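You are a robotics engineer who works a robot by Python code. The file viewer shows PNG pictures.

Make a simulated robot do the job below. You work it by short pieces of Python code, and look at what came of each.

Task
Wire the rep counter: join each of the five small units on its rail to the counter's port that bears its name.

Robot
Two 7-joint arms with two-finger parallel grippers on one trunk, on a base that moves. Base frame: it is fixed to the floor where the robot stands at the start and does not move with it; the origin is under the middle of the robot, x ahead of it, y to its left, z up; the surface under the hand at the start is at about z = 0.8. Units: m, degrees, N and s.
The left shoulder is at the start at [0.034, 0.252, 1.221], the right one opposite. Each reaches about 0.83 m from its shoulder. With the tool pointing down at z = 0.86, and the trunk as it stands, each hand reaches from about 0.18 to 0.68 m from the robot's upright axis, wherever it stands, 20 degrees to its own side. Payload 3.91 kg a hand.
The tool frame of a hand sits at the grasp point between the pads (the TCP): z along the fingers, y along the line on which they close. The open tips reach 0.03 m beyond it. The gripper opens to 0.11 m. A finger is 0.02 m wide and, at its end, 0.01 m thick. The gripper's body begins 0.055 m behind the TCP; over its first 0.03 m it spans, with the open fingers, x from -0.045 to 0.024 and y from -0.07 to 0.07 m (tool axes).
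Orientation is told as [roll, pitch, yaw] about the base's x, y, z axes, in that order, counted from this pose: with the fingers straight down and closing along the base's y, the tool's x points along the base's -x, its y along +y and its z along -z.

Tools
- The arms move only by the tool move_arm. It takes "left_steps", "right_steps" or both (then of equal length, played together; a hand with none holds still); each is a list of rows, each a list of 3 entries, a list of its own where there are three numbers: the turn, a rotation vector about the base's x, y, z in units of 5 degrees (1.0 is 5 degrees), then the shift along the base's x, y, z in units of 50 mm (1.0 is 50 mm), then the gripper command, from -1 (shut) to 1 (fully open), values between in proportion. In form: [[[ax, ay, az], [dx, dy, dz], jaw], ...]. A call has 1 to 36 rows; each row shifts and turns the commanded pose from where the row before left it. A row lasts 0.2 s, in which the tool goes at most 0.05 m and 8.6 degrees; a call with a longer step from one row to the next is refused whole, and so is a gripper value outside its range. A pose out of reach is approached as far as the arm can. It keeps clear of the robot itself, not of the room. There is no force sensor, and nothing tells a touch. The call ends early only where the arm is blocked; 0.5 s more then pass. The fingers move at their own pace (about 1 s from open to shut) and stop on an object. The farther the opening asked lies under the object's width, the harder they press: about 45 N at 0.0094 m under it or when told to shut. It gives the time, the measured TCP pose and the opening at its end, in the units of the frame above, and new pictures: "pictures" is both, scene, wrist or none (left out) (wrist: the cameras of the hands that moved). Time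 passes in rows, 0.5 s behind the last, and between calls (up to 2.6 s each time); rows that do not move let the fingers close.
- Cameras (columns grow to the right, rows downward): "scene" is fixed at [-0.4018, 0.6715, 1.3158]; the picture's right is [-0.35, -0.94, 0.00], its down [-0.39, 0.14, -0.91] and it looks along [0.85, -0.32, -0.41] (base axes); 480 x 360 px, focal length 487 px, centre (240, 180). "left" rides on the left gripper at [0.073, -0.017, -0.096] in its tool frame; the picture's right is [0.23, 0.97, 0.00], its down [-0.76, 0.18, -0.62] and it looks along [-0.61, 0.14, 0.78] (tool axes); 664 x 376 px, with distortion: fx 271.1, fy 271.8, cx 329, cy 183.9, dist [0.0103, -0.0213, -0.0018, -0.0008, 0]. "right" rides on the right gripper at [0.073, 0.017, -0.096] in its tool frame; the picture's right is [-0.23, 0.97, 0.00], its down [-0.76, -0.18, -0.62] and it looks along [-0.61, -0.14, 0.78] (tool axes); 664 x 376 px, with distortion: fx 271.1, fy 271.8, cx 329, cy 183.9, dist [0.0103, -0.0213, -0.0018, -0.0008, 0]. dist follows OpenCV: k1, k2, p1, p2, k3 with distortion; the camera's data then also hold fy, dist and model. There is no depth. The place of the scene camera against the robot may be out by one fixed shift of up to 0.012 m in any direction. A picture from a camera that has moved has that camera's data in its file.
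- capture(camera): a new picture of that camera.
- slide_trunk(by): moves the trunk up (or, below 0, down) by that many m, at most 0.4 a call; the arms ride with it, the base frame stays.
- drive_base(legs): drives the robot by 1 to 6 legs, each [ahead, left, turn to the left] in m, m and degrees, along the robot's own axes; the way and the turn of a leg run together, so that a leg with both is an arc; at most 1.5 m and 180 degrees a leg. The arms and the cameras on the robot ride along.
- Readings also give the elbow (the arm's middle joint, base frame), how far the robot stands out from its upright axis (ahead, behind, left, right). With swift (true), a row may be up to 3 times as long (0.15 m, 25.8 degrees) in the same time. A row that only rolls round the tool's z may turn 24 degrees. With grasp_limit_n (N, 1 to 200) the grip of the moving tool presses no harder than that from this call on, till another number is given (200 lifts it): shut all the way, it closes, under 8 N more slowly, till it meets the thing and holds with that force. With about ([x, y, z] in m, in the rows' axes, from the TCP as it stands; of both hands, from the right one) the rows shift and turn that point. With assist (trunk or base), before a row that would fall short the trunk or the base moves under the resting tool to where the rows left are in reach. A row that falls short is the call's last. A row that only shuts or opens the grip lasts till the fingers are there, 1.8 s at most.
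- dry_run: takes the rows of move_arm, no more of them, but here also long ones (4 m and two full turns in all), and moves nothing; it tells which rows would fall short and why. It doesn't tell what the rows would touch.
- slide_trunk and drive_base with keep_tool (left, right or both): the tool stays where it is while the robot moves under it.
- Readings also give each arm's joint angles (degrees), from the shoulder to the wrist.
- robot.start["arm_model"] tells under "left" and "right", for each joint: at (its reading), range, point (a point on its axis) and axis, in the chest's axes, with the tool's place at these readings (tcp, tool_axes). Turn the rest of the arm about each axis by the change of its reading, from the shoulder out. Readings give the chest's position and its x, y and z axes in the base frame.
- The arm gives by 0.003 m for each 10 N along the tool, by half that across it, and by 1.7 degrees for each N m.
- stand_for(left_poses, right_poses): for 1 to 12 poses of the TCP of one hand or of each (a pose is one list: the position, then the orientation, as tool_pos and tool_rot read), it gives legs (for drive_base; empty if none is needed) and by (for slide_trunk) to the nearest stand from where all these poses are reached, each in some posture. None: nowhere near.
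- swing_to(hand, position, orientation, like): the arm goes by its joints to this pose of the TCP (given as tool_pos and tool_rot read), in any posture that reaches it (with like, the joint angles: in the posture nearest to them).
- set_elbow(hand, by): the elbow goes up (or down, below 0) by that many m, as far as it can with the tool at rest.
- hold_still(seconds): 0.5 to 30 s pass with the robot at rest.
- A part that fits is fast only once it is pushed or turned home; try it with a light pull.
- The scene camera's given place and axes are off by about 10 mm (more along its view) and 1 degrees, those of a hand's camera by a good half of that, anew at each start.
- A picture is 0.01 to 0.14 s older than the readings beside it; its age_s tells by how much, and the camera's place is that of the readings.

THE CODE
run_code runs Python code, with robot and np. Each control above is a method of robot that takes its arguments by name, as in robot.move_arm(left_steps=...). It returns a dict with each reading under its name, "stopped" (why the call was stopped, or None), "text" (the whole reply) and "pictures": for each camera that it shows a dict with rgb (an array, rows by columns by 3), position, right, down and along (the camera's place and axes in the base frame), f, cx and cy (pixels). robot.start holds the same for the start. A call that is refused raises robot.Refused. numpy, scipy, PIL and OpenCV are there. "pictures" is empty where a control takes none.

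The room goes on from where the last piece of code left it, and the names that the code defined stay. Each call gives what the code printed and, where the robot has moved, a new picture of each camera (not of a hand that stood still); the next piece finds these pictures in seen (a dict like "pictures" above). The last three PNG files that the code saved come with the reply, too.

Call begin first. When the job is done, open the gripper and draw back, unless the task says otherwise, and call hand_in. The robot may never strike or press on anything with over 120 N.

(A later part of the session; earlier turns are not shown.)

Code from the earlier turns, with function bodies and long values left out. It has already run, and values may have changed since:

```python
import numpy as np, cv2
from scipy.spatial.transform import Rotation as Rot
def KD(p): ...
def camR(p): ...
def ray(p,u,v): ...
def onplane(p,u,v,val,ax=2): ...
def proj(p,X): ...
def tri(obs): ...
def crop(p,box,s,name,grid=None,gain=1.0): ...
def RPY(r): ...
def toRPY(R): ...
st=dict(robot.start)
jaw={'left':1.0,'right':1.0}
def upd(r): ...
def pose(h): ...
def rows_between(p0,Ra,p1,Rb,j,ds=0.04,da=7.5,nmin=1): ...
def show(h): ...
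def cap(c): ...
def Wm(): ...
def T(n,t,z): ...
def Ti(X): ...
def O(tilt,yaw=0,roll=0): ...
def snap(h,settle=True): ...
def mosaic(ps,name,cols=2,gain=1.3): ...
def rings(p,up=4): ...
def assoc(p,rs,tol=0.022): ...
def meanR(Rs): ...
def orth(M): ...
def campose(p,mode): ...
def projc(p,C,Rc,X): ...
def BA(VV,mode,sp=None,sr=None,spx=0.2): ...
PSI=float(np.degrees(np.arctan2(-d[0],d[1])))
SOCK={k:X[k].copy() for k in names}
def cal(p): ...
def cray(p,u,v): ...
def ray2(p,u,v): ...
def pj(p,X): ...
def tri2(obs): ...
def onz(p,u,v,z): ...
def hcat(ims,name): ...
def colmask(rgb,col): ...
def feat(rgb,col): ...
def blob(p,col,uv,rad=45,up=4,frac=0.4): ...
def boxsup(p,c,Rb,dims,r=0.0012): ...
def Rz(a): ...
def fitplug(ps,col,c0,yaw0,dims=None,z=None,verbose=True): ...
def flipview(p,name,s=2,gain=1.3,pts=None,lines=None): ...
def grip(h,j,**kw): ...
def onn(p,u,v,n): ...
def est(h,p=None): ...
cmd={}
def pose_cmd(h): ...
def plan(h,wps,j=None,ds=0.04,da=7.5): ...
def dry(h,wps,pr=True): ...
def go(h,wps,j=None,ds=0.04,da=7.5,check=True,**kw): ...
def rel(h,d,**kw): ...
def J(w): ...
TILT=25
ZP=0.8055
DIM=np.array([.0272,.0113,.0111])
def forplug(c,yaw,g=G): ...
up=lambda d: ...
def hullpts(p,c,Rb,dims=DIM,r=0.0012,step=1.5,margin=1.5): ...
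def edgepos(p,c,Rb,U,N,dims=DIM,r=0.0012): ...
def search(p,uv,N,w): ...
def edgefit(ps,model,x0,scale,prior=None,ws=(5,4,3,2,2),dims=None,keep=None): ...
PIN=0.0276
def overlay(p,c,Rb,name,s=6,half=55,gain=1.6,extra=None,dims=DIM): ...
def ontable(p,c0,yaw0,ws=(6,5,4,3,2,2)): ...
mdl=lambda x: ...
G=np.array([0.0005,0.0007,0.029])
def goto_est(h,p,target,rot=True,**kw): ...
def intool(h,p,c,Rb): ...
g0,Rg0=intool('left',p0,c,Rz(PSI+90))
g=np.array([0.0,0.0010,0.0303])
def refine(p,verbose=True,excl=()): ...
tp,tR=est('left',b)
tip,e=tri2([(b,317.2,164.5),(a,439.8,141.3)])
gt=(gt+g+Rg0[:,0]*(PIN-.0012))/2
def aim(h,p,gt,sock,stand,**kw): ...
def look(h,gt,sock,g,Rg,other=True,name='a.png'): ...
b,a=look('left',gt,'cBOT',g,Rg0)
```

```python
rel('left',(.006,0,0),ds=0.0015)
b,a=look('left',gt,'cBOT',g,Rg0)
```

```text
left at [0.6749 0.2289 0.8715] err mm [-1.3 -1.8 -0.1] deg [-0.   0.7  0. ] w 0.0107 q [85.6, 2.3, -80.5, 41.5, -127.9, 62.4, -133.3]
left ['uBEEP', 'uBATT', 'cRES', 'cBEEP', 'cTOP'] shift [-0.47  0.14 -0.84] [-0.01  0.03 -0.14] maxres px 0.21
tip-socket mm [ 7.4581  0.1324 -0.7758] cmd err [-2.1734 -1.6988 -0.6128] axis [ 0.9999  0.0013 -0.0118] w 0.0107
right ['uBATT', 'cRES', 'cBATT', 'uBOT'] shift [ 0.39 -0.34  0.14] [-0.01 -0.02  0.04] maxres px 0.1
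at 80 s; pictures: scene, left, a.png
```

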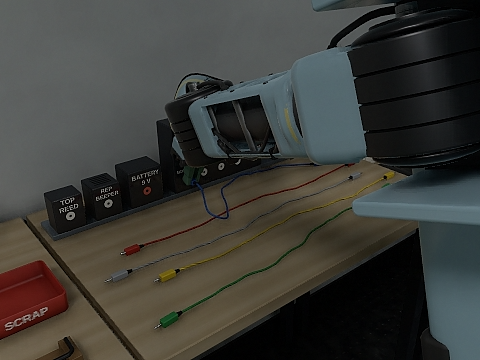

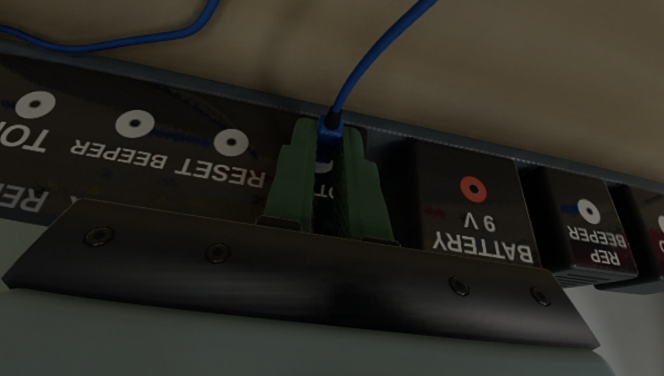

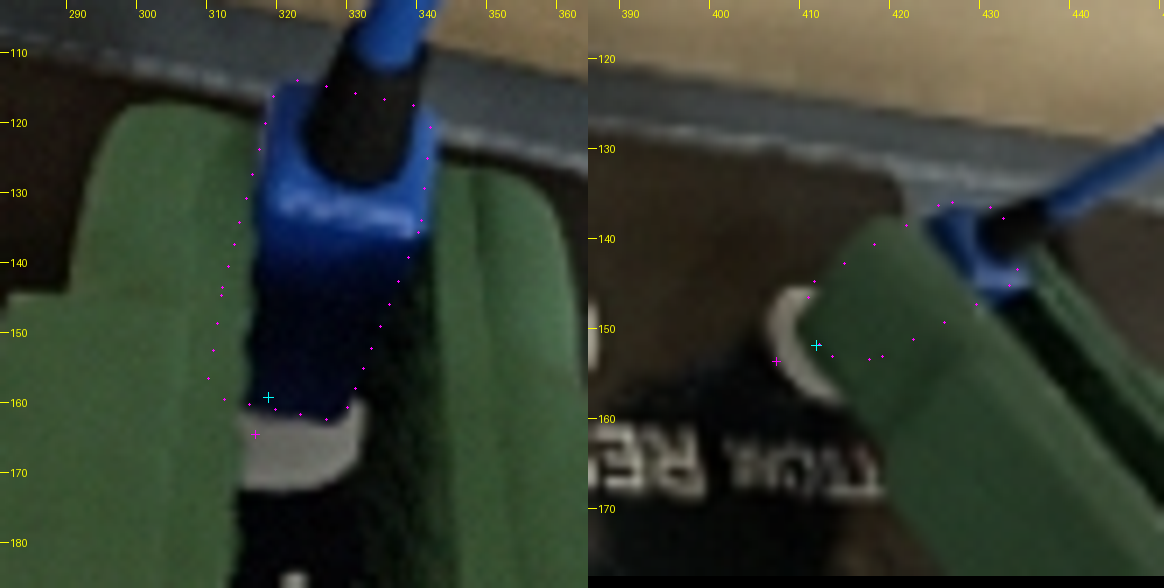

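```python
rel('left',(.005,0,0),ds=0.0015)
b,a=look('left',gt,'cBOT',g,Rg0,other=False)
rel('left',(.002,0,0),ds=0.001)
b,a=look('left',gt,'cBOT',g,Rg0)
```

```text
left at [0.6786 0.2287 0.8717] err mm [-2.6 -2.   0.1] deg [ 0.1  0.7 -0. ] w 0.0107 q [85.9, 0.9, -80.2, 38.4, -127.2, 61.5, -135.2]
left ['uBEEP', 'uBATT', 'cRES', 'cBEEP', 'cTOP'] shift [ 0.07  0.31 -0.54] [-0.1   0.02 -0.07] maxres px 0.22
tip-socket mm [12.3275  0.1402 -0.8184] cmd err [-2.2731 -1.6002 -0.6093] axis [ 0.9999 -0.0004 -0.0129] w 0.0107
left at [0.6792 0.229  0.8706] err mm [-3.9 -1.7 -1. ] deg [ 0.   0.9 -0.1] w 0.0107 q [86.0, 0.4, -80.1, 37.2, -126.9, 61.3, -135.8]
left ['uBEEP', 'uBATT', 'cBEEP'] shift [-0.25 -0.53 -0.17] [-0.01  0.01  0.02] maxres px 0.03
tip-socket mm [12.934   0.0756 -0.9272] cmd err [-3.6234 -1.8455 -0.6649] axis [ 0.9999  0.0028 -0.0144] w 0.0107
right ['uBATT', 'cRES', 'cBATT', 'uBOT'] shift [-0.06 -0.34  0.02] [-0.02  0.   -0.02] maxres px 0.03
at 83 s; pictures: scene, left, a.png
```

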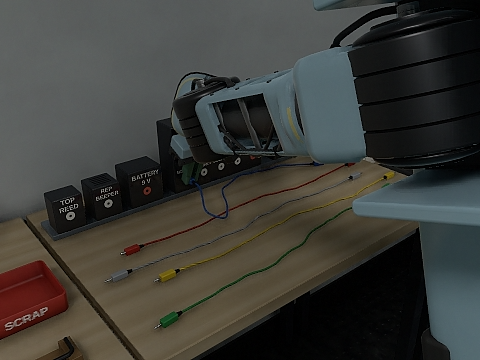

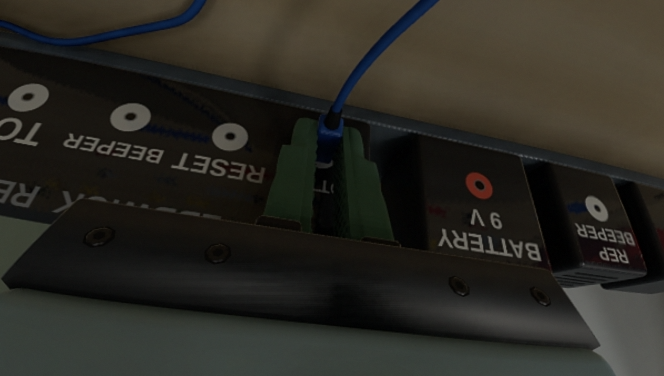

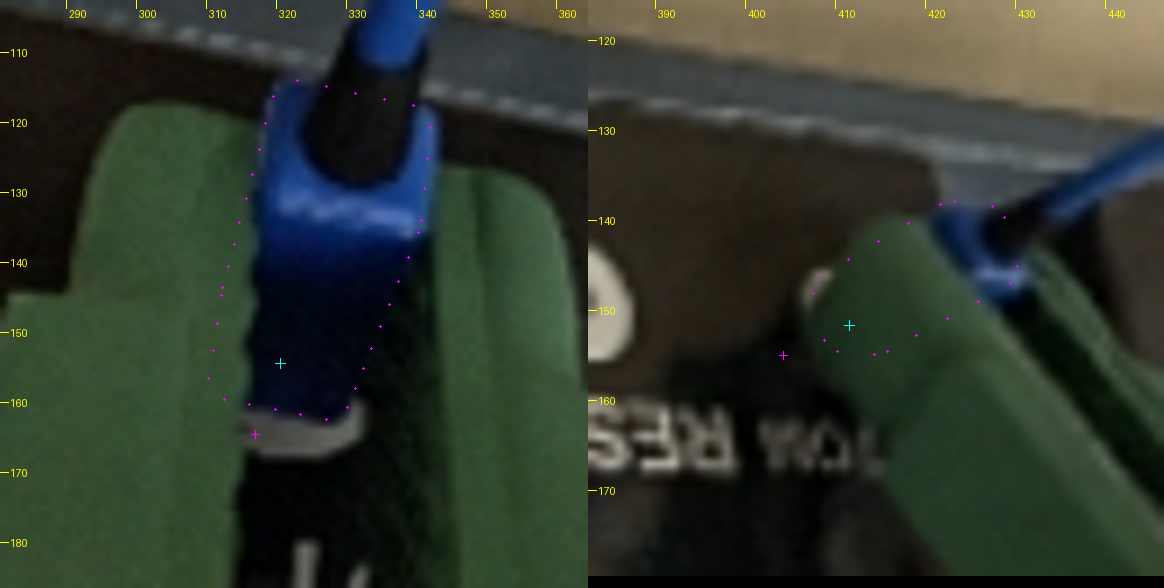

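```python
rel('left',(.002,0,0),ds=0.001)
b,a=look('left',gt,'cBOT',g,Rg0,other=False)
rel('left',(-.0055,0,0),ds=0.002)
b,a=look('left',gt,'cBOT',g,Rg0,other=False)
rel('left',(-.0015,0,0),ds=0.001)
b,a=look('left',gt,'cBOT',g,Rg0)
```

```text
left at [0.6793 0.2289 0.8708] err mm [-5.9 -1.8 -0.8] deg [-0.   0.9  0. ] w 0.0107 q [86.1, 0.0, -80.0, 36.3, -126.6, 61.3, -136.2]
left ['uBEEP', 'uBATT', 'cBEEP'] shift [-0.31 -0.35 -0.62] [0.05 0.02 0.  ] maxres px 0.05
tip-socket mm [12.9368  0.0875 -0.9413] cmd err [-5.5421 -1.869  -0.5722] axis [ 0.9998  0.0036 -0.0172] w 0.0107
left at [0.6791 0.229  0.8705] err mm [-0.6 -1.7 -1.1] deg [-0.   0.6  0. ] w 0.0107 q [85.9, 1.0, -80.3, 38.5, -127.3, 61.5, -134.9]
left ['uBEEP', 'uBATT', 'cBEEP'] shift [0.27 0.03 0.01] [ 0.   -0.01 -0.02] maxres px 0.05
tip-socket mm [12.9702  0.0529 -0.8898] cmd err [-0.2651 -1.8561 -0.8748] axis [ 1.      0.0025 -0.0079] w 0.0107
left at [0.679  0.2291 0.8703] err mm [ 0.9 -1.6 -1.3] deg [-0.1  0.3 -0.1] w 0.0107 q [85.8, 1.5, -80.5, 39.6, -127.7, 61.4, -134.2]
left ['uBEEP', 'uBATT', 'cBEEP', 'cTOP'] shift [-0.06  0.12  0.01] [-0.07  0.   -0.05] maxres px 0.27
tip-socket mm [12.8382  0.0865 -0.7723] cmd err [ 1.0174 -1.6525 -0.8714] axis [ 1.      0.0001 -0.0049] w 0.0107
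right ['uBATT', 'cRES', 'cBATT', 'uBOT'] shift [-0.52 -0.79 -0.2 ] [-0.02  0.02 -0.03] maxres px 0.05
at 86 s; pictures: scene, a.png
```

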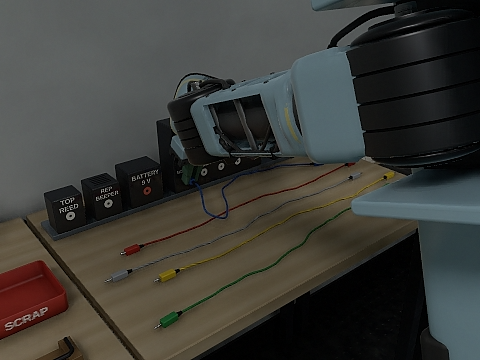

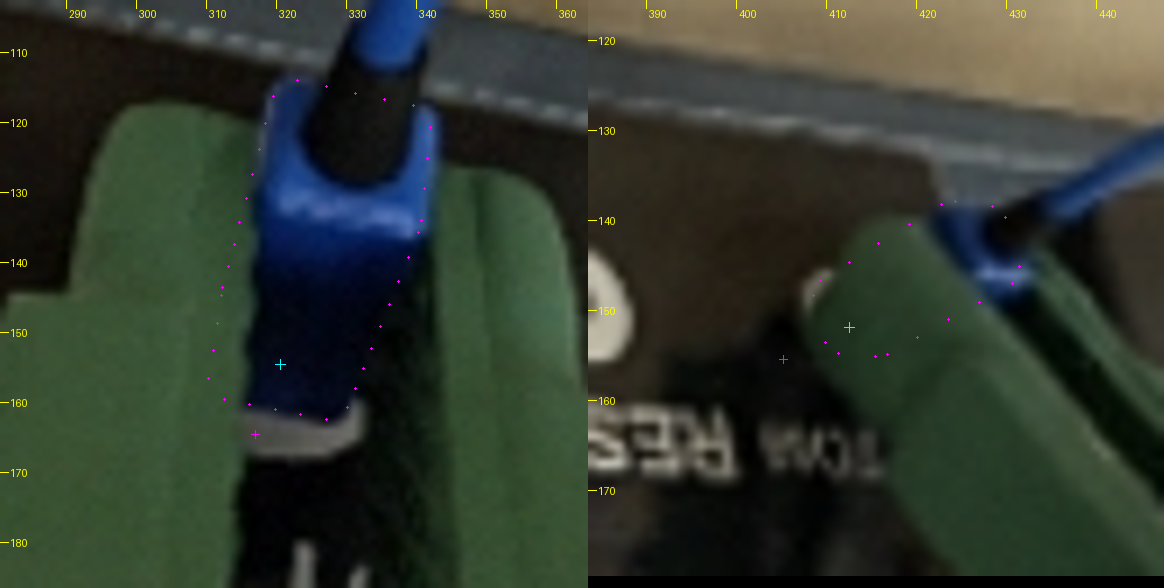

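```python
rel('left',(-.0012,0,0),ds=0.001)
b,a=look('left',gt,'cBOT',g,Rg0,other=False)
rel('left',(.006,0,0),ds=0.002)
rel('left',(-.004,0,0),ds=0.002)
b,a=look('left',gt,'cBOT',g,Rg0,other=False)
grip('left',J(.028))
rel('left',(-.012,0,.05),ds=0.01)
b=refine(snap('left'));a=refine(snap('right',False))
def seated(k): return SOCK[k]-T(DIM[0]/2,0,0)
hcat([overlay(b,seated('cBOT'),Rz(PSI),None,s=7,half=42,gain=2.2),overlay(a,seated('cBOT'),Rz(PSI),None,s=10,half=29)],'a.png')
```

```text
left at [0.6789 0.2291 0.8702] err mm [ 2.  -1.6 -1.4] deg [-0.1  0.  -0.2] w 0.0107 q [85.8, 1.8, -80.6, 40.3, -128.0, 61.4, -133.7]
left ['uBEEP', 'uBATT', 'cBEEP', 'cTOP'] shift [ 0.06  0.04 -0.4 ] [-0.05  0.01  0.02] maxres px 0.23
tip-socket mm [12.8274  0.1347 -0.7326] cmd err [ 2.0676 -1.5601 -1.0276] axis [ 1.     -0.0007  0.0002] w 0.0107
left at [0.6792 0.229  0.8706] err mm [-3.7 -1.7 -1. ] deg [ 0.1  0.6 -0. ] w 0.0107 q [86.0, 0.6, -80.3, 37.6, -127.0, 61.3, -135.4]
left at [0.6791 0.2291 0.8704] err mm [ 0.2 -1.6 -1.2] deg [-0.2  0.4 -0. ] w 0.0107 q [85.9, 1.3, -80.5, 39.1, -127.4, 61.4, -134.5]
left ['uBEEP', 'uBATT', 'cBEEP', 'cTOP'] shift [-0.26 -0.22 -0.01] [-0.    0.01 -0.04] maxres px 0.24
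tip-socket mm [12.8278  0.1349 -0.7575] cmd err [ 0.2406 -1.6385 -0.8105] axis [ 1.      0.0006 -0.0061] w 0.0107
left width 0.0278 pos [0.6808 0.2305 0.8701]
left at [0.6682 0.2299 0.9199] err mm [ 1.3 -0.8 -1.7] deg [-0.1  0.4 -0.1] w 0.0278 q [89.2, 7.0, -80.3, 52.5, -126.9, 69.0, -129.3]
left ['uTOP', 'uBEEP', 'uBATT', 'cRES', 'cBEEP', 'cTOP'] shift [ 0.03  0.21 -0.67] [0.01 0.02 0.05] maxres px 0.1
right ['uBATT', 'cRES', 'cBATT', 'uBOT'] shift [-0.59 -1.23 -0.28] [-0.02  0.03 -0.02] maxres px 0.08
at 92 s; pictures: scene, left, a.png
```

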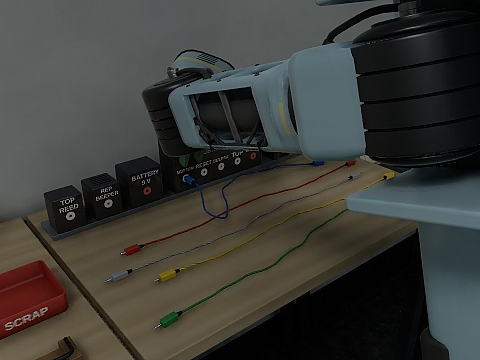

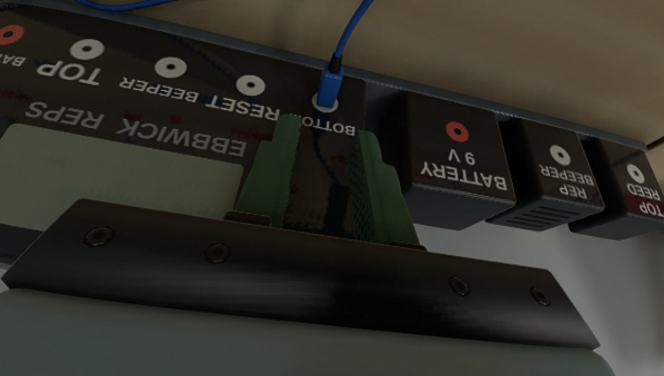

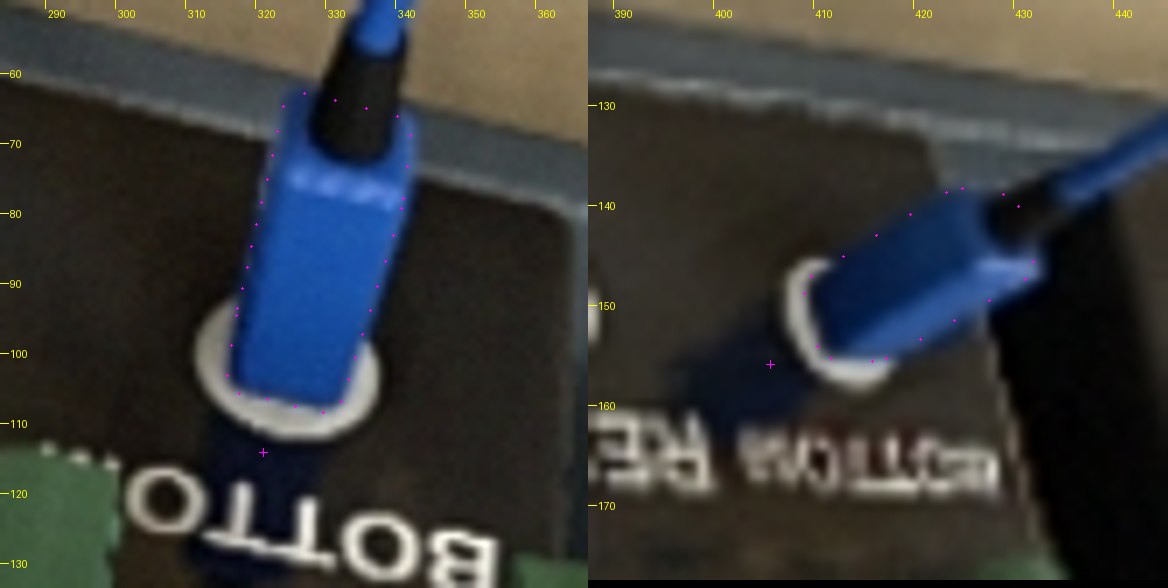

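```python
go('left',[(T(.56,.30,.96),O(25,0)),(T(.50,.42,1.0),O(25,0))])
cB=T(.6285,-.1276,ZP)
go('right',[(T(.55,-.05,.95),O(25,0)),forplug(T(.58,-.12,.89),-90),forplug(cB+up(.045),-90)],j=J(.035))
p=refine(snap('right')); print(Ti(est('right',p)[0]-cmd['right'][0])*1000)
c,yw=ontable(p,cB,-90)
overlay(p,c,Rz(PSI+yw),'a.png',gain=1.3)
```

```text
left at [0.5011 0.4177 1.0006] err mm [ 1.1 -2.3  0.6] deg [-0.2  0.3 -0.1] w 0.0278 q [87.3, 54.3, -74.7, 117.0, -122.0, 83.0, -117.1]
right at [ 0.6263 -0.1156  0.8775] err mm [-2.2 -0.5  0.3] deg [-0.  -0.2 -0.1] w 0.035 q [89.9, 12.2, -86.5, 36.2, -122.6, 87.2, -63.7]
no rings
[-0.6927 -0.1656  0.3861]
plug [ 0.6294 -0.1306  0.8055] yaw -110.3 med res 0.14
at 100 s; pictures: scene, right, left, a.png
```

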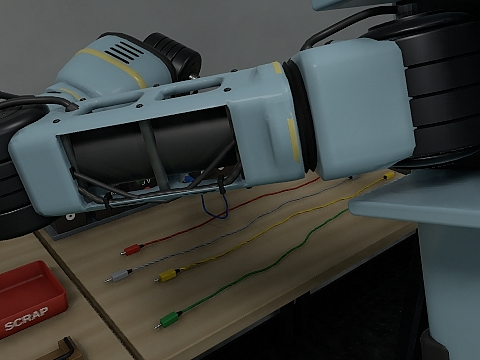

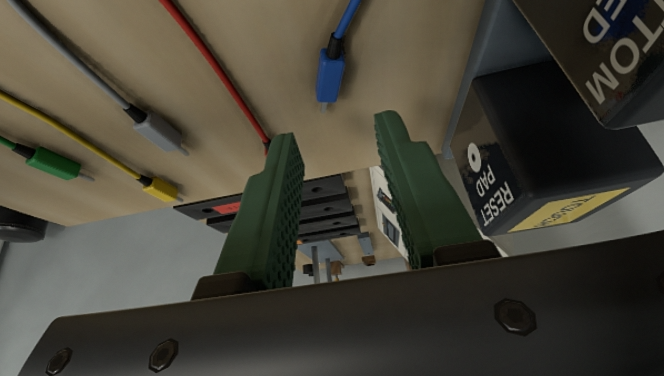

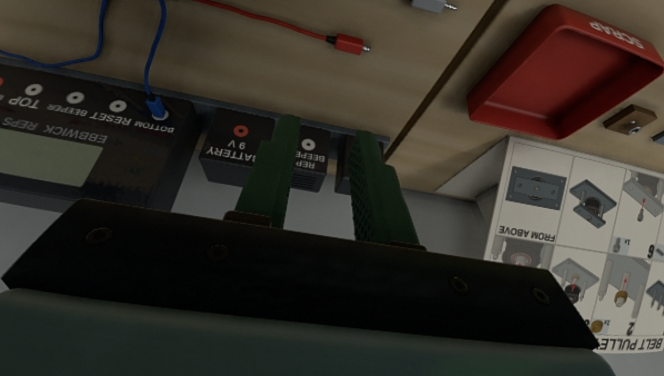

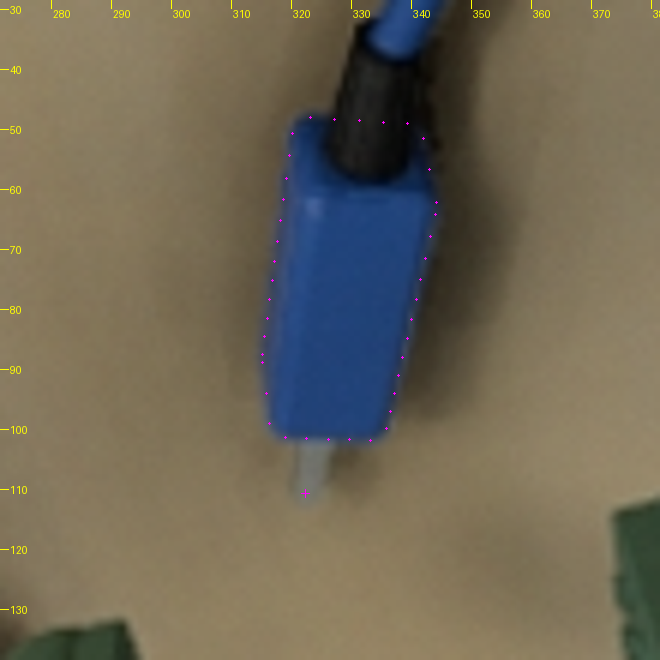

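```python
goto_est('right',p,forplug(c+up(.012),-90,G),ds=0.015)
p=refine(snap('right')); print(Ti(est('right',p)[0]-cmd['right'][0])*1000, Ti(est('right',p)[0]))
c,yw=ontable(p,c,yw)
goto_est('right',p,forplug(c,-90,G),rot=False,ds=0.006)
p=refine(snap('right')); print(Ti(est('right',p)[0]-cmd['right'][0])*1000, Ti(est('right',p)[0]))
c,yw=ontable(p,c,yw); print(intool('right',p,c,Rz(PSI+yw))[0])
I0=overlay(p,c,Rz(PSI+yw),None,gain=1.5,s=5)
grip('right',J(.0135))
p=refine(snap('right'))
c,yw=ontable(p,c,-95); print(intool('right',p,c,Rz(PSI+yw))[0])
hcat([I0,overlay(p,c,Rz(PSI+yw),None,gain=1.5,s=5)],'a.png')
```

```text
right at [ 0.6279 -0.1186  0.8441] err mm [-1.5  0.   0.5] deg [ 0.4 -0.3  0.3] w 0.035 q [87.5, 6.6, -86.8, 23.5, -122.5, 81.1, -68.7]
no rings
[-2.3042 -0.223  -0.185 ] [ 0.6271 -0.1188  0.8434]
plug [ 0.6283 -0.1293  0.8055] yaw -110.3 med res 0.11
right at [ 0.6272 -0.1183  0.8327] err mm [-2.7 -1.   0.5] deg [ 0.4 -0.3  0.3] w 0.035 q [86.9, -2.6, -88.9, 4.5, -119.0, 74.9, -76.7]
no rings
[-2.9966 -1.2273  0.2677] [ 0.6269 -0.1185  0.8324]
plug [ 0.6293 -0.1297  0.8055] yaw -110.3 med res 0.11
[0.0011 0.0024 0.0291]
right width 0.0142 pos [ 0.6271 -0.1185  0.8325]
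no rings
plug [ 0.6278 -0.1307  0.8055] yaw -92.2 med res 0.25
[0.0002 0.0009 0.0296]
at 104 s; pictures: scene, right, a.png
```

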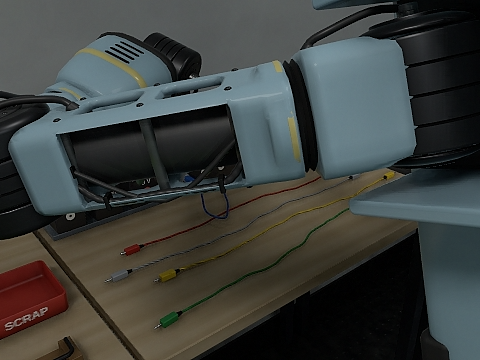

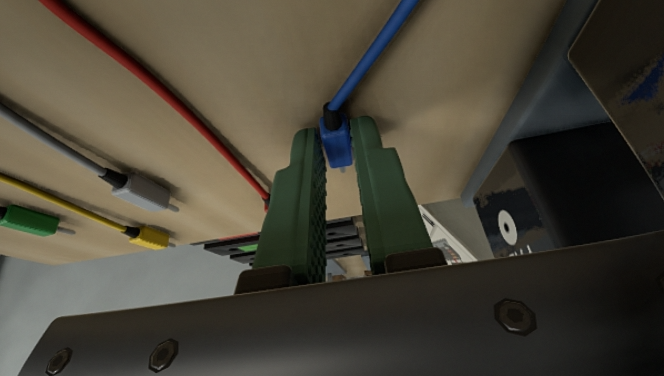

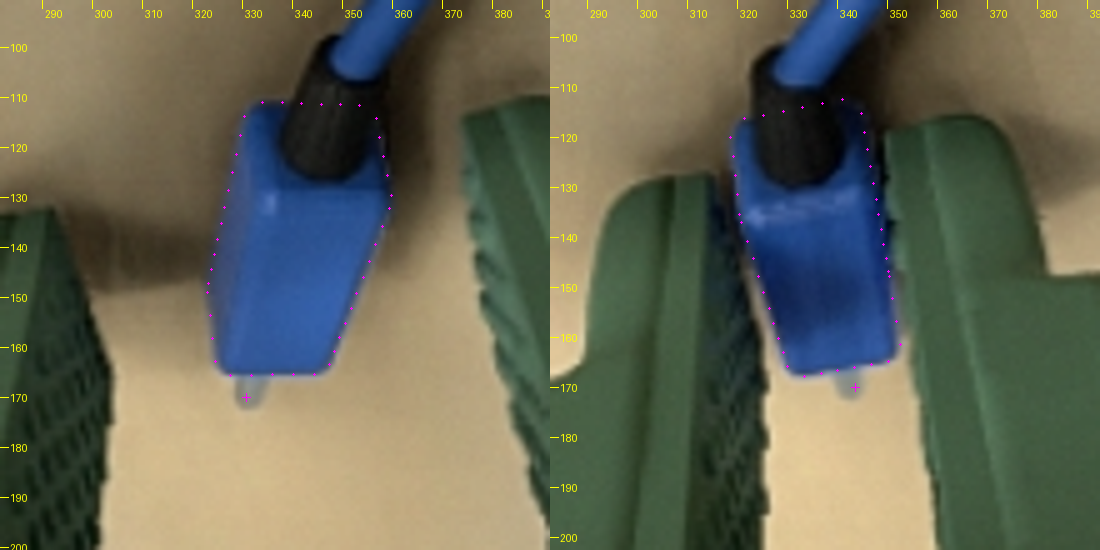

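```python
g,Rg=intool('right',p,c,Rz(PSI+yw))
Rg=O(TILT,0).T@Rz(PSI); g[1]=0.0009
grip('right',-1)
rel('right',(-.005,0,.05),ds=0.015)
go('right',[forplug(T(.60,-.11,.865),-60,g),forplug(T(.62,-.08,.86),-20,g),forplug(T(.645,-.07,.848),0,g)],ds=0.025,da=6)
go('left',[(T(.57,.14,.95),O(33,-30))],j=-1)
gt=g+Rg[:,0]*(PIN-.0012)
b,a=look('right',gt,'uBOT',g,Rg)
```

```text
right width 0.0107 pos [ 0.6271 -0.1184  0.8325]
right at [ 0.6228 -0.1179  0.8801] err mm [-2.2 -0.6 -2.1] deg [ 0.4 -0.3  0.3] w 0.0107 q [90.0, 13.7, -87.2, 38.6, -121.6, 87.7, -63.2]
right at [ 0.6319 -0.0712  0.8728] err mm [-0.8 -0.3 -2.1] deg [0.1 0.  0.3] w 0.0107 q [90.6, 32.0, -94.3, 70.8, -117.5, 55.3, -133.1]
left at [0.5698 0.1384 0.9496] err mm [-0.2 -1.6 -0.4] deg [ 0.4 -0.3 -0.1] w 0.0001 q [87.5, 13.4, -82.8, 83.7, -131.5, 66.3, -134.8]
right ['cTOP', 'cBATT', 'uRES'] shift [-0.37 -0.27  0.55] [ 0.01 -0.01  0.02] maxres px 0.05
tip-socket mm [-34.1514  -0.3828   2.4791] cmd err [-0.7925 -0.6016 -1.2333] axis [ 1.      0.0013 -0.0023] w 0.0107
left ['uBATT', 'cRES', 'cBEEP', 'cBATT', 'uBOT'] shift [-0.34 -0.17 -0.16] [0.   0.02 0.06] maxres px 0.1
at 112 s; pictures: scene, right, left, a.png
```

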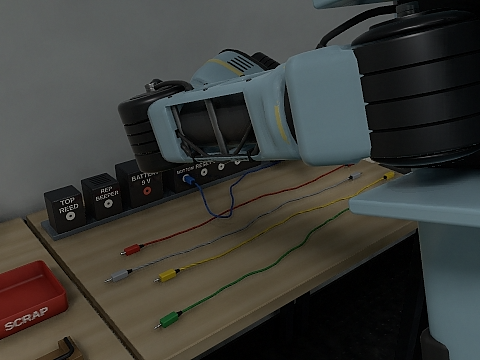

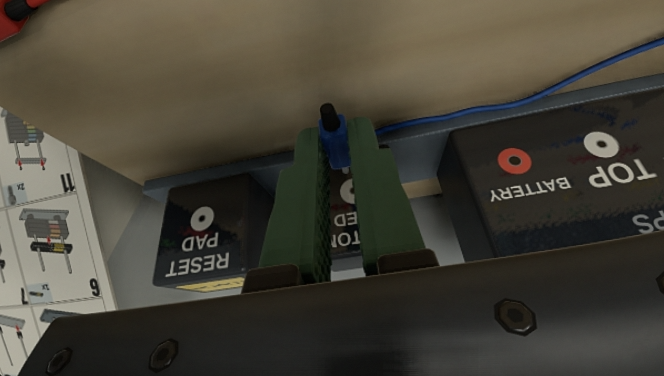

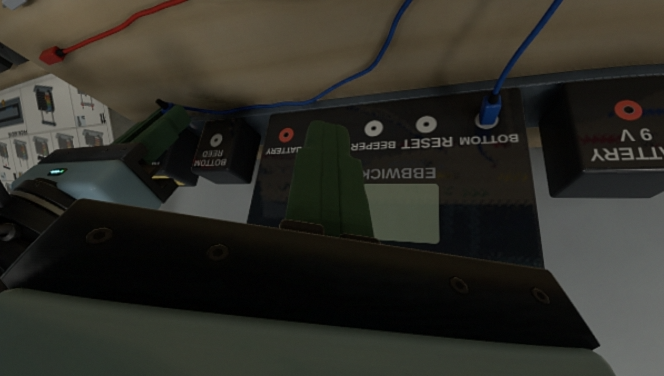

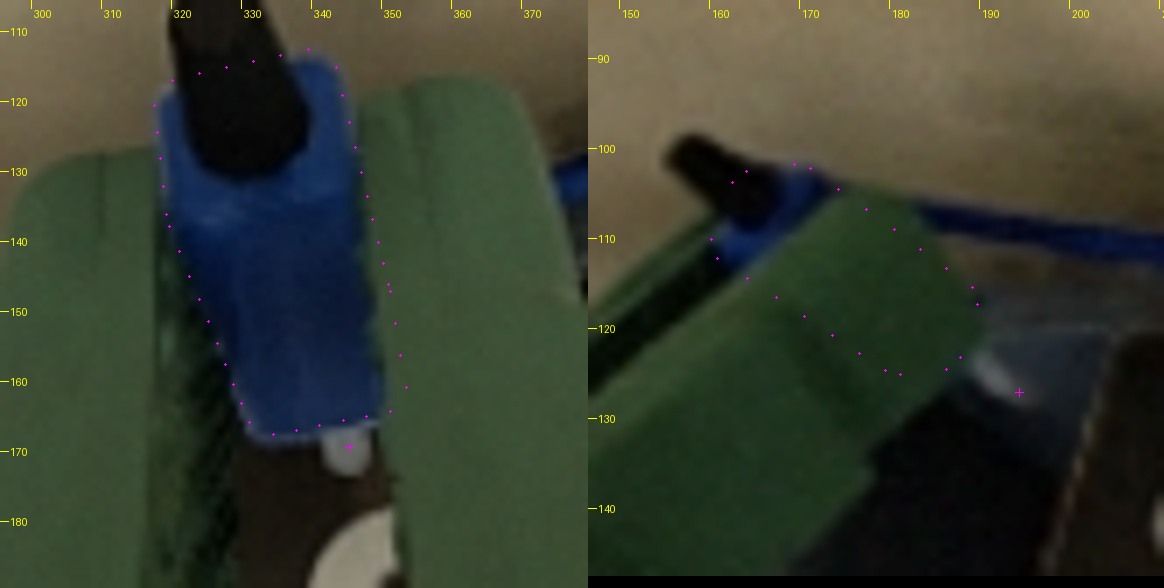

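```python
tp,tR=est('right',b); print(pj(b,tp+tR@gt),pj(a,tp+tR@gt))
tip,e=tri2([(b,345.0,170.3),(a,193.6,127)]); print(Ti(tip),e,'pred',Ti(tp+tR@gt))
gt=(gt+tR.T@(tip-tp))/2
aim('right',b,gt,'uBOT',.004,ds=0.01)
b,a=look('right',gt,'uBOT',g,Rg,other=False)
aim('right',b,gt,'uBOT',.0015,ds=0.005)
b,a=look('right',gt,'uBOT',g,Rg)
```

```text
[[345.4602 169.3702]] [[194.4253 127.0581]]
[ 0.6698 -0.0708  0.8473] [array([-0. , -0.5]), array([0. , 0.2])] pred [ 0.6705 -0.0705  0.8467]
tip-socket mm [-34.524   -0.5062   2.8044] move [29.324   0.5062 -2.8044]
right at [ 0.6602 -0.0707  0.8713] err mm [-1.8 -0.3 -0.8] deg [ 0.   0.1 -0.1] w 0.0107 q [90.4, 26.8, -93.2, 59.8, -113.8, 53.7, -139.8]
right ['uRES'] shift [-0.09 -0.24  0.24] [-0.01 -0.01 -0.01] maxres px 0.0
tip-socket mm [-6.1997  0.8241  0.3236] cmd err [-1.8131  0.2485 -0.9389] axis [ 1.      0.0013 -0.0015] w 0.0107
tip-socket mm [-6.1997  0.8241  0.3236] move [ 3.4997 -0.8241 -0.3236]
right at [ 0.6638 -0.0714  0.8723] err mm [-1.8 -0.2  0.5] deg [-0.   0.1  0. ] w 0.0107 q [90.4, 26.2, -93.0, 58.4, -113.2, 53.5, -140.9]
right ['cBATT', 'uRES'] shift [ 0.68  0.14 -0.13] [-0.04 -0.01  0.04] maxres px 0.02
tip-socket mm [-2.4569 -0.4992  0.163 ] cmd err [-1.5816 -0.2745 -0.7934] axis [ 1.      0.0017 -0.0011] w 0.0107
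left ['uBATT', 'cRES', 'cBEEP', 'cBATT'] shift [-0.44  0.03 -0.06] [-0.06  0.02  0.1 ] maxres px 0.06
at 115 s; pictures: scene, right, a.png
```

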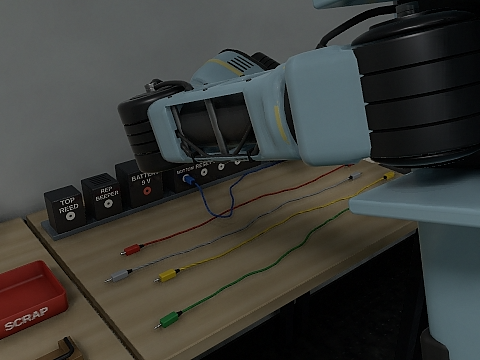

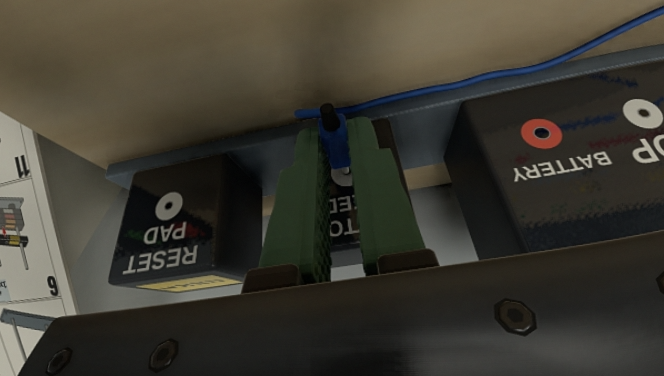

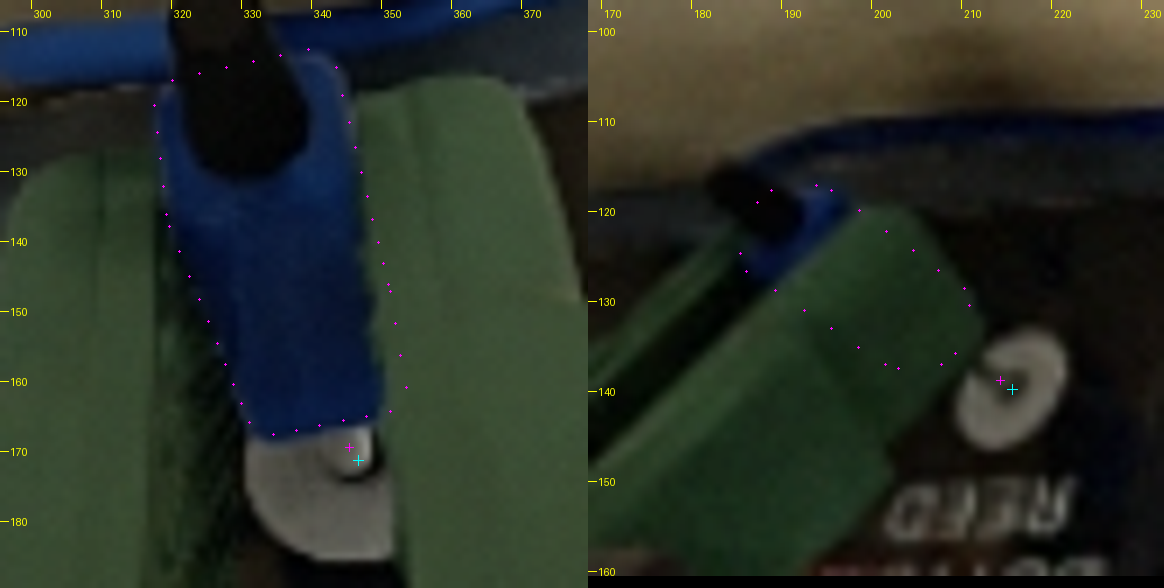

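```python
def depth(h,gt,sock,verbose=True):
    b=refine(snap(h),False); tp,tR=est(h,b); d=Ti(tp+tR@gt-SOCK[sock])*1000; e=Ti(tp-cmd[h][0])*1000
    if verbose: print('   tip-socket',d.round(2),'cmd err',e.round(2),'rings',list(b.get('obs2',{})))
    return d,e,b
def insert(h,gt,sock,g,Rg):
    d,e0,b=depth(h,gt,sock)
    rel(h,(0.0003,-d[1]/1000*.6,-d[2]/1000*.6))
    rel(h,((-d[0]+5.5)/1000,0,0),ds=0.0015)
    d,e,b=depth(h,gt,sock)
    if d[0]<1.2:
        print('not entering'); rel(h,(-.008,0,0),ds=0.002); return False
    rel(h,(.007,0,0),ds=0.0015)
    d,e,b=depth(h,gt,sock)
    for i in range(5):
        step=max(.002,min(.004,(13.5-d[0])/1000))
        rel(h,(step,0,0),ds=0.0012)
        d2,e,b=depth(h,gt,sock); adv=d2[0]-d[0]; d=d2
        if (adv<0.5 and e0[0]-e[0]>5) or e0[0]-e[0]>7.5: break
    look(h,gt,sock,g,Rg)
    return (e0[0]-e[0])/1000
lag=insert('right',gt,'uBOT',g,Rg); print(lag)
```

```text
tip-socket [-2.79 -0.36  0.49] cmd err [-1.91 -0.14 -0.47] rings ['uRES']
right at [ 0.6647 -0.0715  0.8716] err mm [-1.1 -0.5  0.1] deg [ 0.   0.1 -0.1] w 0.0107 q [90.3, 26.0, -93.0, 58.1, -113.3, 53.4, -140.9]
right at [ 0.6712 -0.0708  0.8721] err mm [-2.9  0.2  0.6] deg [0.1 0.2 0.1] w 0.0107 q [90.3, 24.5, -92.5, 54.9, -111.9, 53.3, -143.3]
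   tip-socket [ 4.7  -0.1   0.31] cmd err [-2.89 -0.16 -0.18] rings ['uRES']
right at [ 0.6762 -0.0711  0.8722] err mm [-4.9 -0.1  0.7] deg [0.1 0.5 0.1] w 0.0107 q [90.3, 23.0, -92.0, 51.7, -110.6, 53.3, -145.6]
   tip-socket [10.15 -0.01  0.22] cmd err [-4.35  0.02 -0.14] rings ['uRES']
right at [ 0.6771 -0.0709  0.8727] err mm [-7.4  0.1  1.2] deg [ 0.   0.9 -0.1] w 0.0107 q [90.3, 22.2, -91.9, 50.3, -110.1, 53.6, -146.5]
   tip-socket [10.57  0.11  0.46] cmd err [-7.09  0.18  0.36] rings ['uRES']
right ['uRES'] shift [ 0.31  0.32 -0.01] [ 0.01 -0.    0.02] maxres px 0.01
tip-socket mm [10.5663  0.1273  0.4649] cmd err [-7.0981  0.2015  0.3729] axis [ 0.9999  0.     -0.016 ] w 0.0107
left ['uBATT', 'cRES', 'cBEEP', 'cBATT', 'uRES'] shift [-0.49  0.06 -0.92] [-0.03  0.06  0.14] maxres px 0.05
0.005180856211814656
at 122 s; pictures: scene, right, a.png
```

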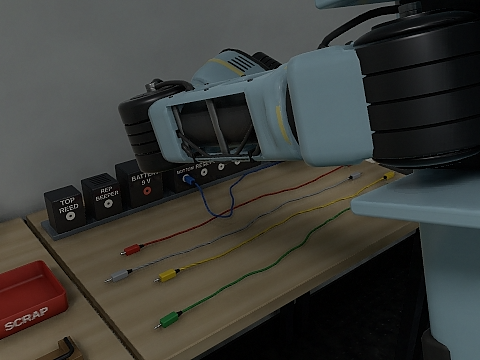

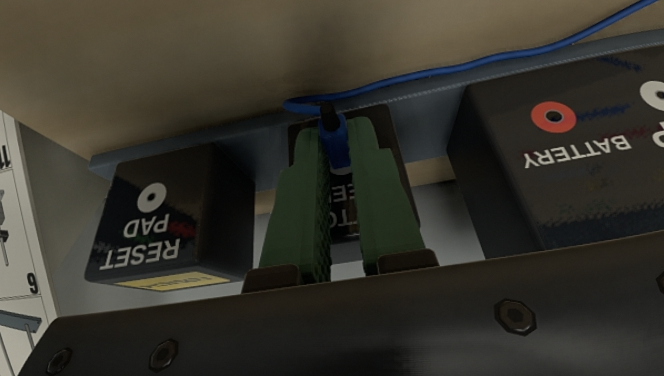

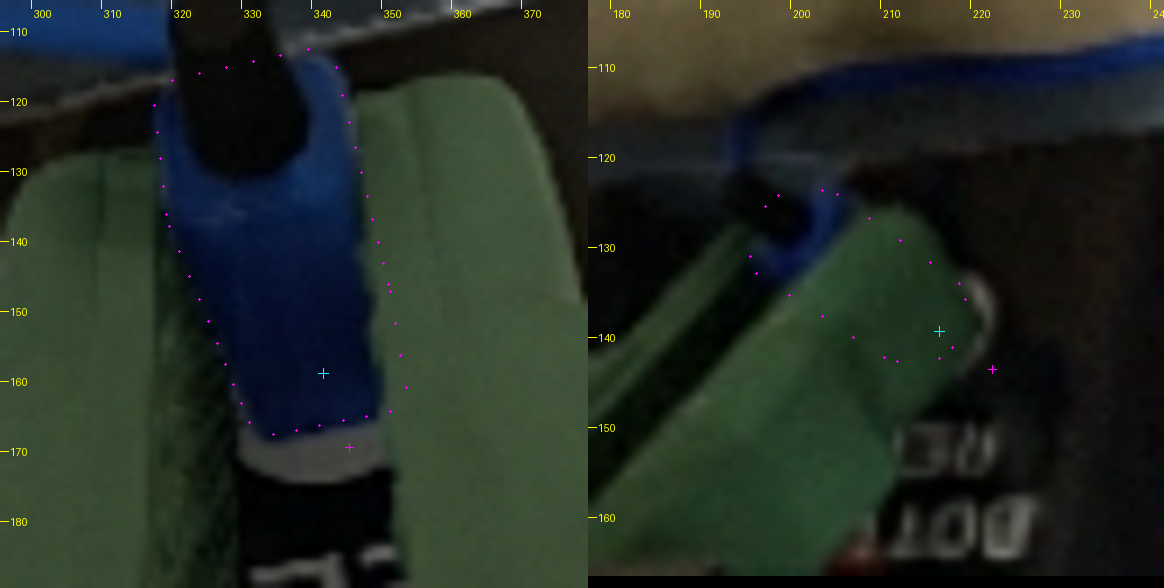

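```python
rel('right',(.0025,0,0),ds=0.001)
d,e,b=depth('right',gt,'uBOT')
look('right',gt,'uBOT',g,Rg)
rel('right',(-.0075,0,0),ds=0.002)
d,e,b=depth('right',gt,'uBOT')
```

```text
right at [ 0.6772 -0.0709  0.8729] err mm [-9.8  0.1  1.4] deg [-0.1  1.1  0. ] w 0.0107 q [90.3, 21.9, -91.7, 49.6, -109.6, 53.8, -147.2]
Traceback (most recent call last):
  File "code38", line 2, in <module>
    rel('right',(.0025,0,0),ds=0.001)
    ~~~^^^^^^^^^^^^^^^^^^^^^^^^^^^^^^
  File "code20", line 34, in rel
    def rel(h,d,**kw): return go(h,[(cmd[h][0]+T(*d),None)],**kw)
                              ~~^^^^^^^^^^^^^^^^^^^^^^^^^^^^^^^^^
  File "code20", line 32, in go
    cmd[h]=(p,R); raise RuntimeError('fell short: '+r['text'])
                  ^^^^^^^^^^^^^^^^^^^^^^^^^^^^^^^^^^^^^^^^^^^^
RuntimeError: fell short: time: 122.5
left_tool_pos: [0.4939, 0.3142, 0.9521]
left_tool_rot: [0.5, -33.2, -11.6]
left_width: 0.0001
left_joint angles: [87.4, 13.5, -82.8, 83.8, -131.6, 66.2, -134.7]
left_elbow: [0.1848, 0.5619, 1.1177]
right_tool_pos: [0.664, 0.1506, 0.8729]
right_tool_rot: [-0.1, -23.9, 18.8]
right_width: 0.0107
right_joint angles: [90.3, 21.9, -91.7, 49.6, -109.6, 53.8, -147.2]
right_elbow: [0.3688, -0.0657, 1.1316]
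right joints allow a turn about the tool's z of: [340.0, -20.0]
trunk travel left (down, up): [-0.474, 0.041]
robot x, y, heading: [-0.0633, 0.1672, 17.3]
stands out: [0.71, 0.28, 0.368, 0.414]
chest position: [-0.0507, 0.1726, 1.2259]
chest axes: [[0.9174, 0.2823, -0.2804], [-0.2941, 0.9558, -0.0001], [0.2679, 0.0826, 0.9599]]
at 123 s; pictures: scene
```

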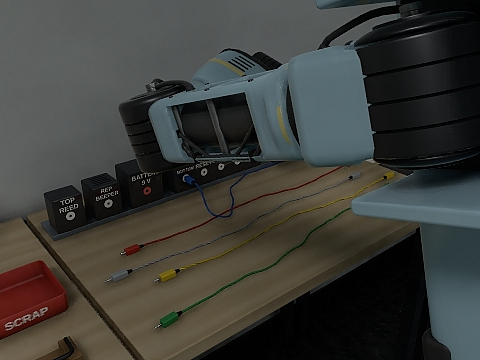

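```python
cmd['right']=(pose('right')[0]-T(-.0098,.0001,.0014),O(25,0))
def go(h,wps,j=None,ds=0.04,da=7.5,check=True,**kw):
    if check and not dry(h,wps,False): raise RuntimeError('not in reach')
    rows,end=plan(h,wps,j,ds,da)
    if j is not None: jaw[h]=j
    while rows:
        r=upd(robot.move_arm(**{h+'_steps':rows[:36]},pictures='none',**kw)); rows=rows[36:]
        if r.get('stopped'): break
    p,R=pose(h); e=Ti(p-end[0])*1000; er=Ti(Rot.from_matrix(R@end[1].T).as_rotvec(degrees=True))
    print(h,'at',Ti(p),'err',e.round(1),er.round(1),'w',st[h+'_width'],'q',np.round(st[h+'_joint angles']).astype(int))
    cmd[h]=end
    if r.get('stopped') or np.linalg.norm(e)>14 or np.linalg.norm(er)>3:
        cmd[h]=(p,R); raise RuntimeError('fell short: '+r['text'])
    return r
d,e,b=depth('right',gt,'uBOT')
rel('right',(-.0072,0,0),ds=0.002)
d,e,b=depth('right',gt,'uBOT')
grip('right',J(.028))
rel('right',(-.012,0,.05),ds=0.01)
b=refine(snap('right'));a=refine(snap('left',False))
hcat([overlay(b,seated('uBOT'),Rz(PSI),None,s=7,half=42,gain=1.5),overlay(a,seated('uBOT'),Rz(PSI),None,s=10,half=29,gain=2.2)],'a.png')
```

```text
tip-socket [10.55  0.18  0.24] cmd err [-9.45  0.3   0.3 ] rings ['uRES']
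right at [ 0.6768 -0.0709  0.8725] err [-2.9  0.1  1. ] [-0.   0.5  0. ] w 0.0107 q [  90   23  -92   52 -111   53 -145]
   tip-socket [10.56  0.06  0.53] cmd err [-2.62  0.03  0.05] rings ['uRES']
right width 0.0278 pos [ 0.6788 -0.0712  0.8698]
right at [ 0.6672 -0.0719  0.9213] err [-0.5 -0.9 -0.2] [-0.2 -0.   0.2] w 0.0278 q [  95   28  -92   63 -112   59 -140]
right ['cBATT', 'uRES'] shift [-0.38 -0.16 -0.41] [-0.01  0.02 -0.01] maxres px 0.0
left ['uBATT', 'cRES', 'cBEEP', 'cBATT', 'uRES'] shift [-0.8  -0.37 -0.64] [-0.05  0.06  0.09] maxres px 0.04
at 127 s; pictures: scene, right, a.png
```

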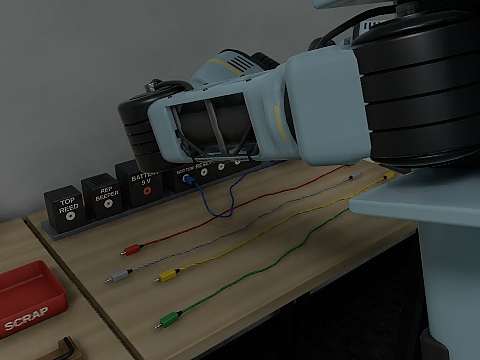

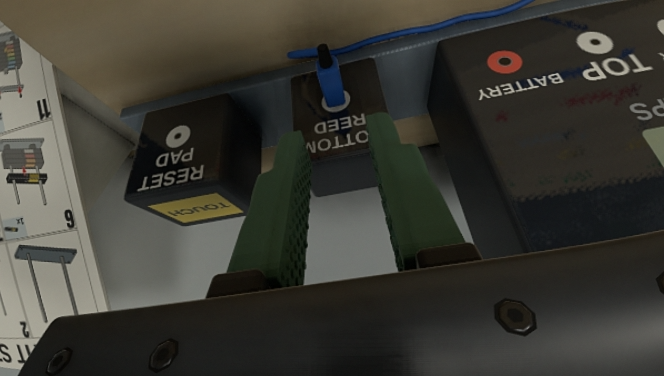

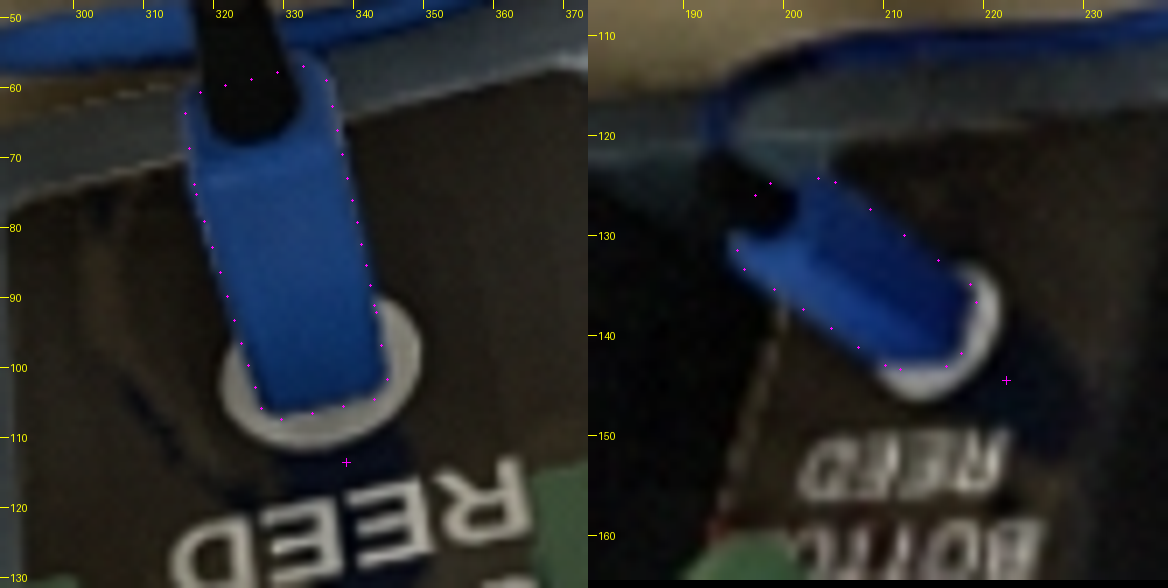

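```python
def overview(name='a.png'):
    go('left',[(T(.50,.20,1.02),O(15,0)),(T(.42,.38,1.08),O(-5,0))],j=1)
    go('right',[(T(.52,-.07,1.0),O(15,0)),(T(.42,-.07,1.08),O(-5,0))],j=1)
    l=refine(snap('left'),False); r=refine(snap('right',False),False)
    return l,r
l,r=overview()
```

```text
left at [0.4223 0.3797 1.0805] err [ 2.3 -0.3  0.5] [ 0.   0.1 -0.4] w 0.1096 q [ 104   47  -78  112  -83  102 -112]
right at [ 0.4175 -0.0682  1.0794] err [-2.5  1.8 -0.6] [ 0.  -0.2  0.1] w 0.11 q [ 110   50  -86  110  -81   98 -120]
no rings
at 133 s; pictures: scene, right, left
```

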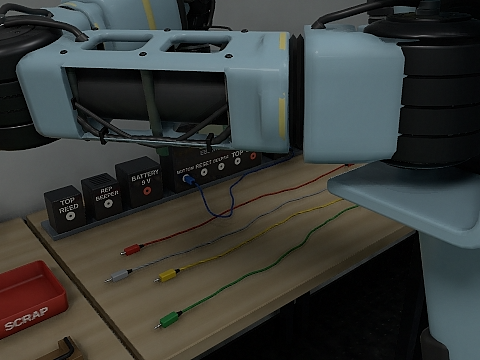

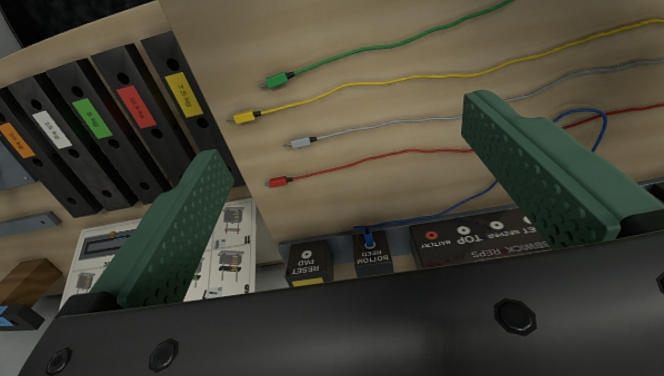

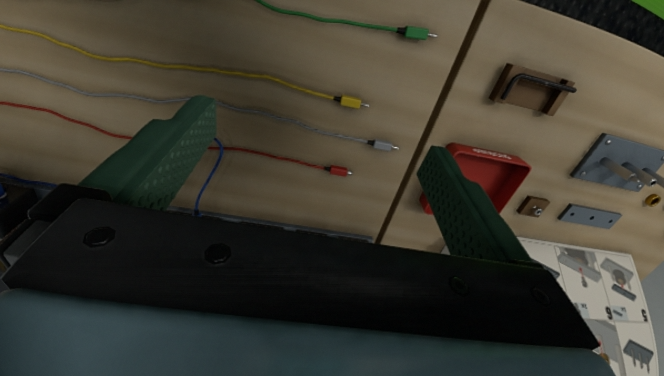

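```python
PL={}
for k,uv in dict(red=(339,171),grey=(383,146),yellow=(351,102),green=(417,33)).items():
    PL[k+'L']=ontable(l,onz(l,*uv,ZP),90,ws=(3,2,2))
for k,uv in dict(red=(278,182),grey=(300,142),yellow=(244,117),green=(277,80)).items():
    PL[k+'R']=ontable(r,onz(r,*uv,ZP),-90,ws=(3,2,2))
def over(h,c,yw,hyaw=None,via=None,name='a.png'):
    hy=yw if hyaw is None else hyaw
    go(h,(via or [])+[forplug(c+up(.09),hy,G),forplug(c+up(.045),hy,G)],j=J(.035))
    p=refine(snap(h),False); c,yw=ontable(p,c,yw)
    overlay(p,c,Rz(PSI+yw),name,gain=1.5,s=5)
    return p,c,yw
def take(h,p,c,yw,hyaw=None):
    hy=yw if hyaw is None else hyaw
    goto_est(h,p,forplug(c+up(.012),hy,G),ds=0.015)
    p=refine(snap(h),False); c2,yw=ontable(p,c,yw); assert np.linalg.norm(c2-c)<.004; c=c2
    goto_est(h,p,forplug(c,hy,G),rot=False,ds=0.006)
    p=refine(snap(h),False); c2,yw=ontable(p,c,yw); assert np.linalg.norm(c2-c)<.004; c=c2
    g,Rg=intool(h,p,c,Rz(PSI+yw)); print('g',g)
    if np.linalg.norm((g-G)[[0,2]])>.0016:
        goto_est(h,p,forplug(c,hy,G),rot=False,ds=0.006)
        p=refine(snap(h),False); c,yw=ontable(p,c,yw); g,Rg=intool(h,p,c,Rz(PSI+yw)); print('g',g)
    I0=overlay(p,c,Rz(PSI+yw),None,gain=1.7,s=6,half=45)
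    grip(h,J(.015)); grip(h,-1)
    g[1]=0.001; Rg=O(TILT,0).T@Rz(PSI)
    rel(h,(0,0,.05),ds=0.015)
    p=refine(snap(h),False); tp,tR=est(h,p)
    hcat([I0,overlay(p,tp+tR@g,tR@Rg,None,gain=1.7,s=6,half=45)],'a.png')
    return g,Rg,g+Rg[:,0]*(PIN-.0012)
p,c,yw=over('left',*PL['redL'])
```

```text
plug [0.5739 0.4376 0.8055] yaw 89.7 med res 0.12
plug [0.5159 0.4932 0.8055] yaw 89.2 med res 0.13
plug [0.463  0.4278 0.8055] yaw 90.4 med res 0.12
plug [0.3653 0.4845 0.8055] yaw 96.1 med res 0.3
plug [ 0.5748 -0.1933  0.8055] yaw -89.9 med res 0.14
plug [ 0.5161 -0.1391  0.8055] yaw -90.0 med res 0.11
plug [ 0.4639 -0.2037  0.8055] yaw -89.8 med res 0.1
plug [ 0.428  -0.1443  0.8055] yaw -84.1 med res 0.08
left at [0.5748 0.4263 0.8743] err [ 0.3  0.5 -2.7] [ 0.2  0.1 -0.1] w 0.0348 q [  90   24  -93   66 -117   93  -44]
no rings
plug [0.5737 0.4389 0.8055] yaw 89.9 med res 0.13
at 137 s; pictures: scene, left, a.png
```

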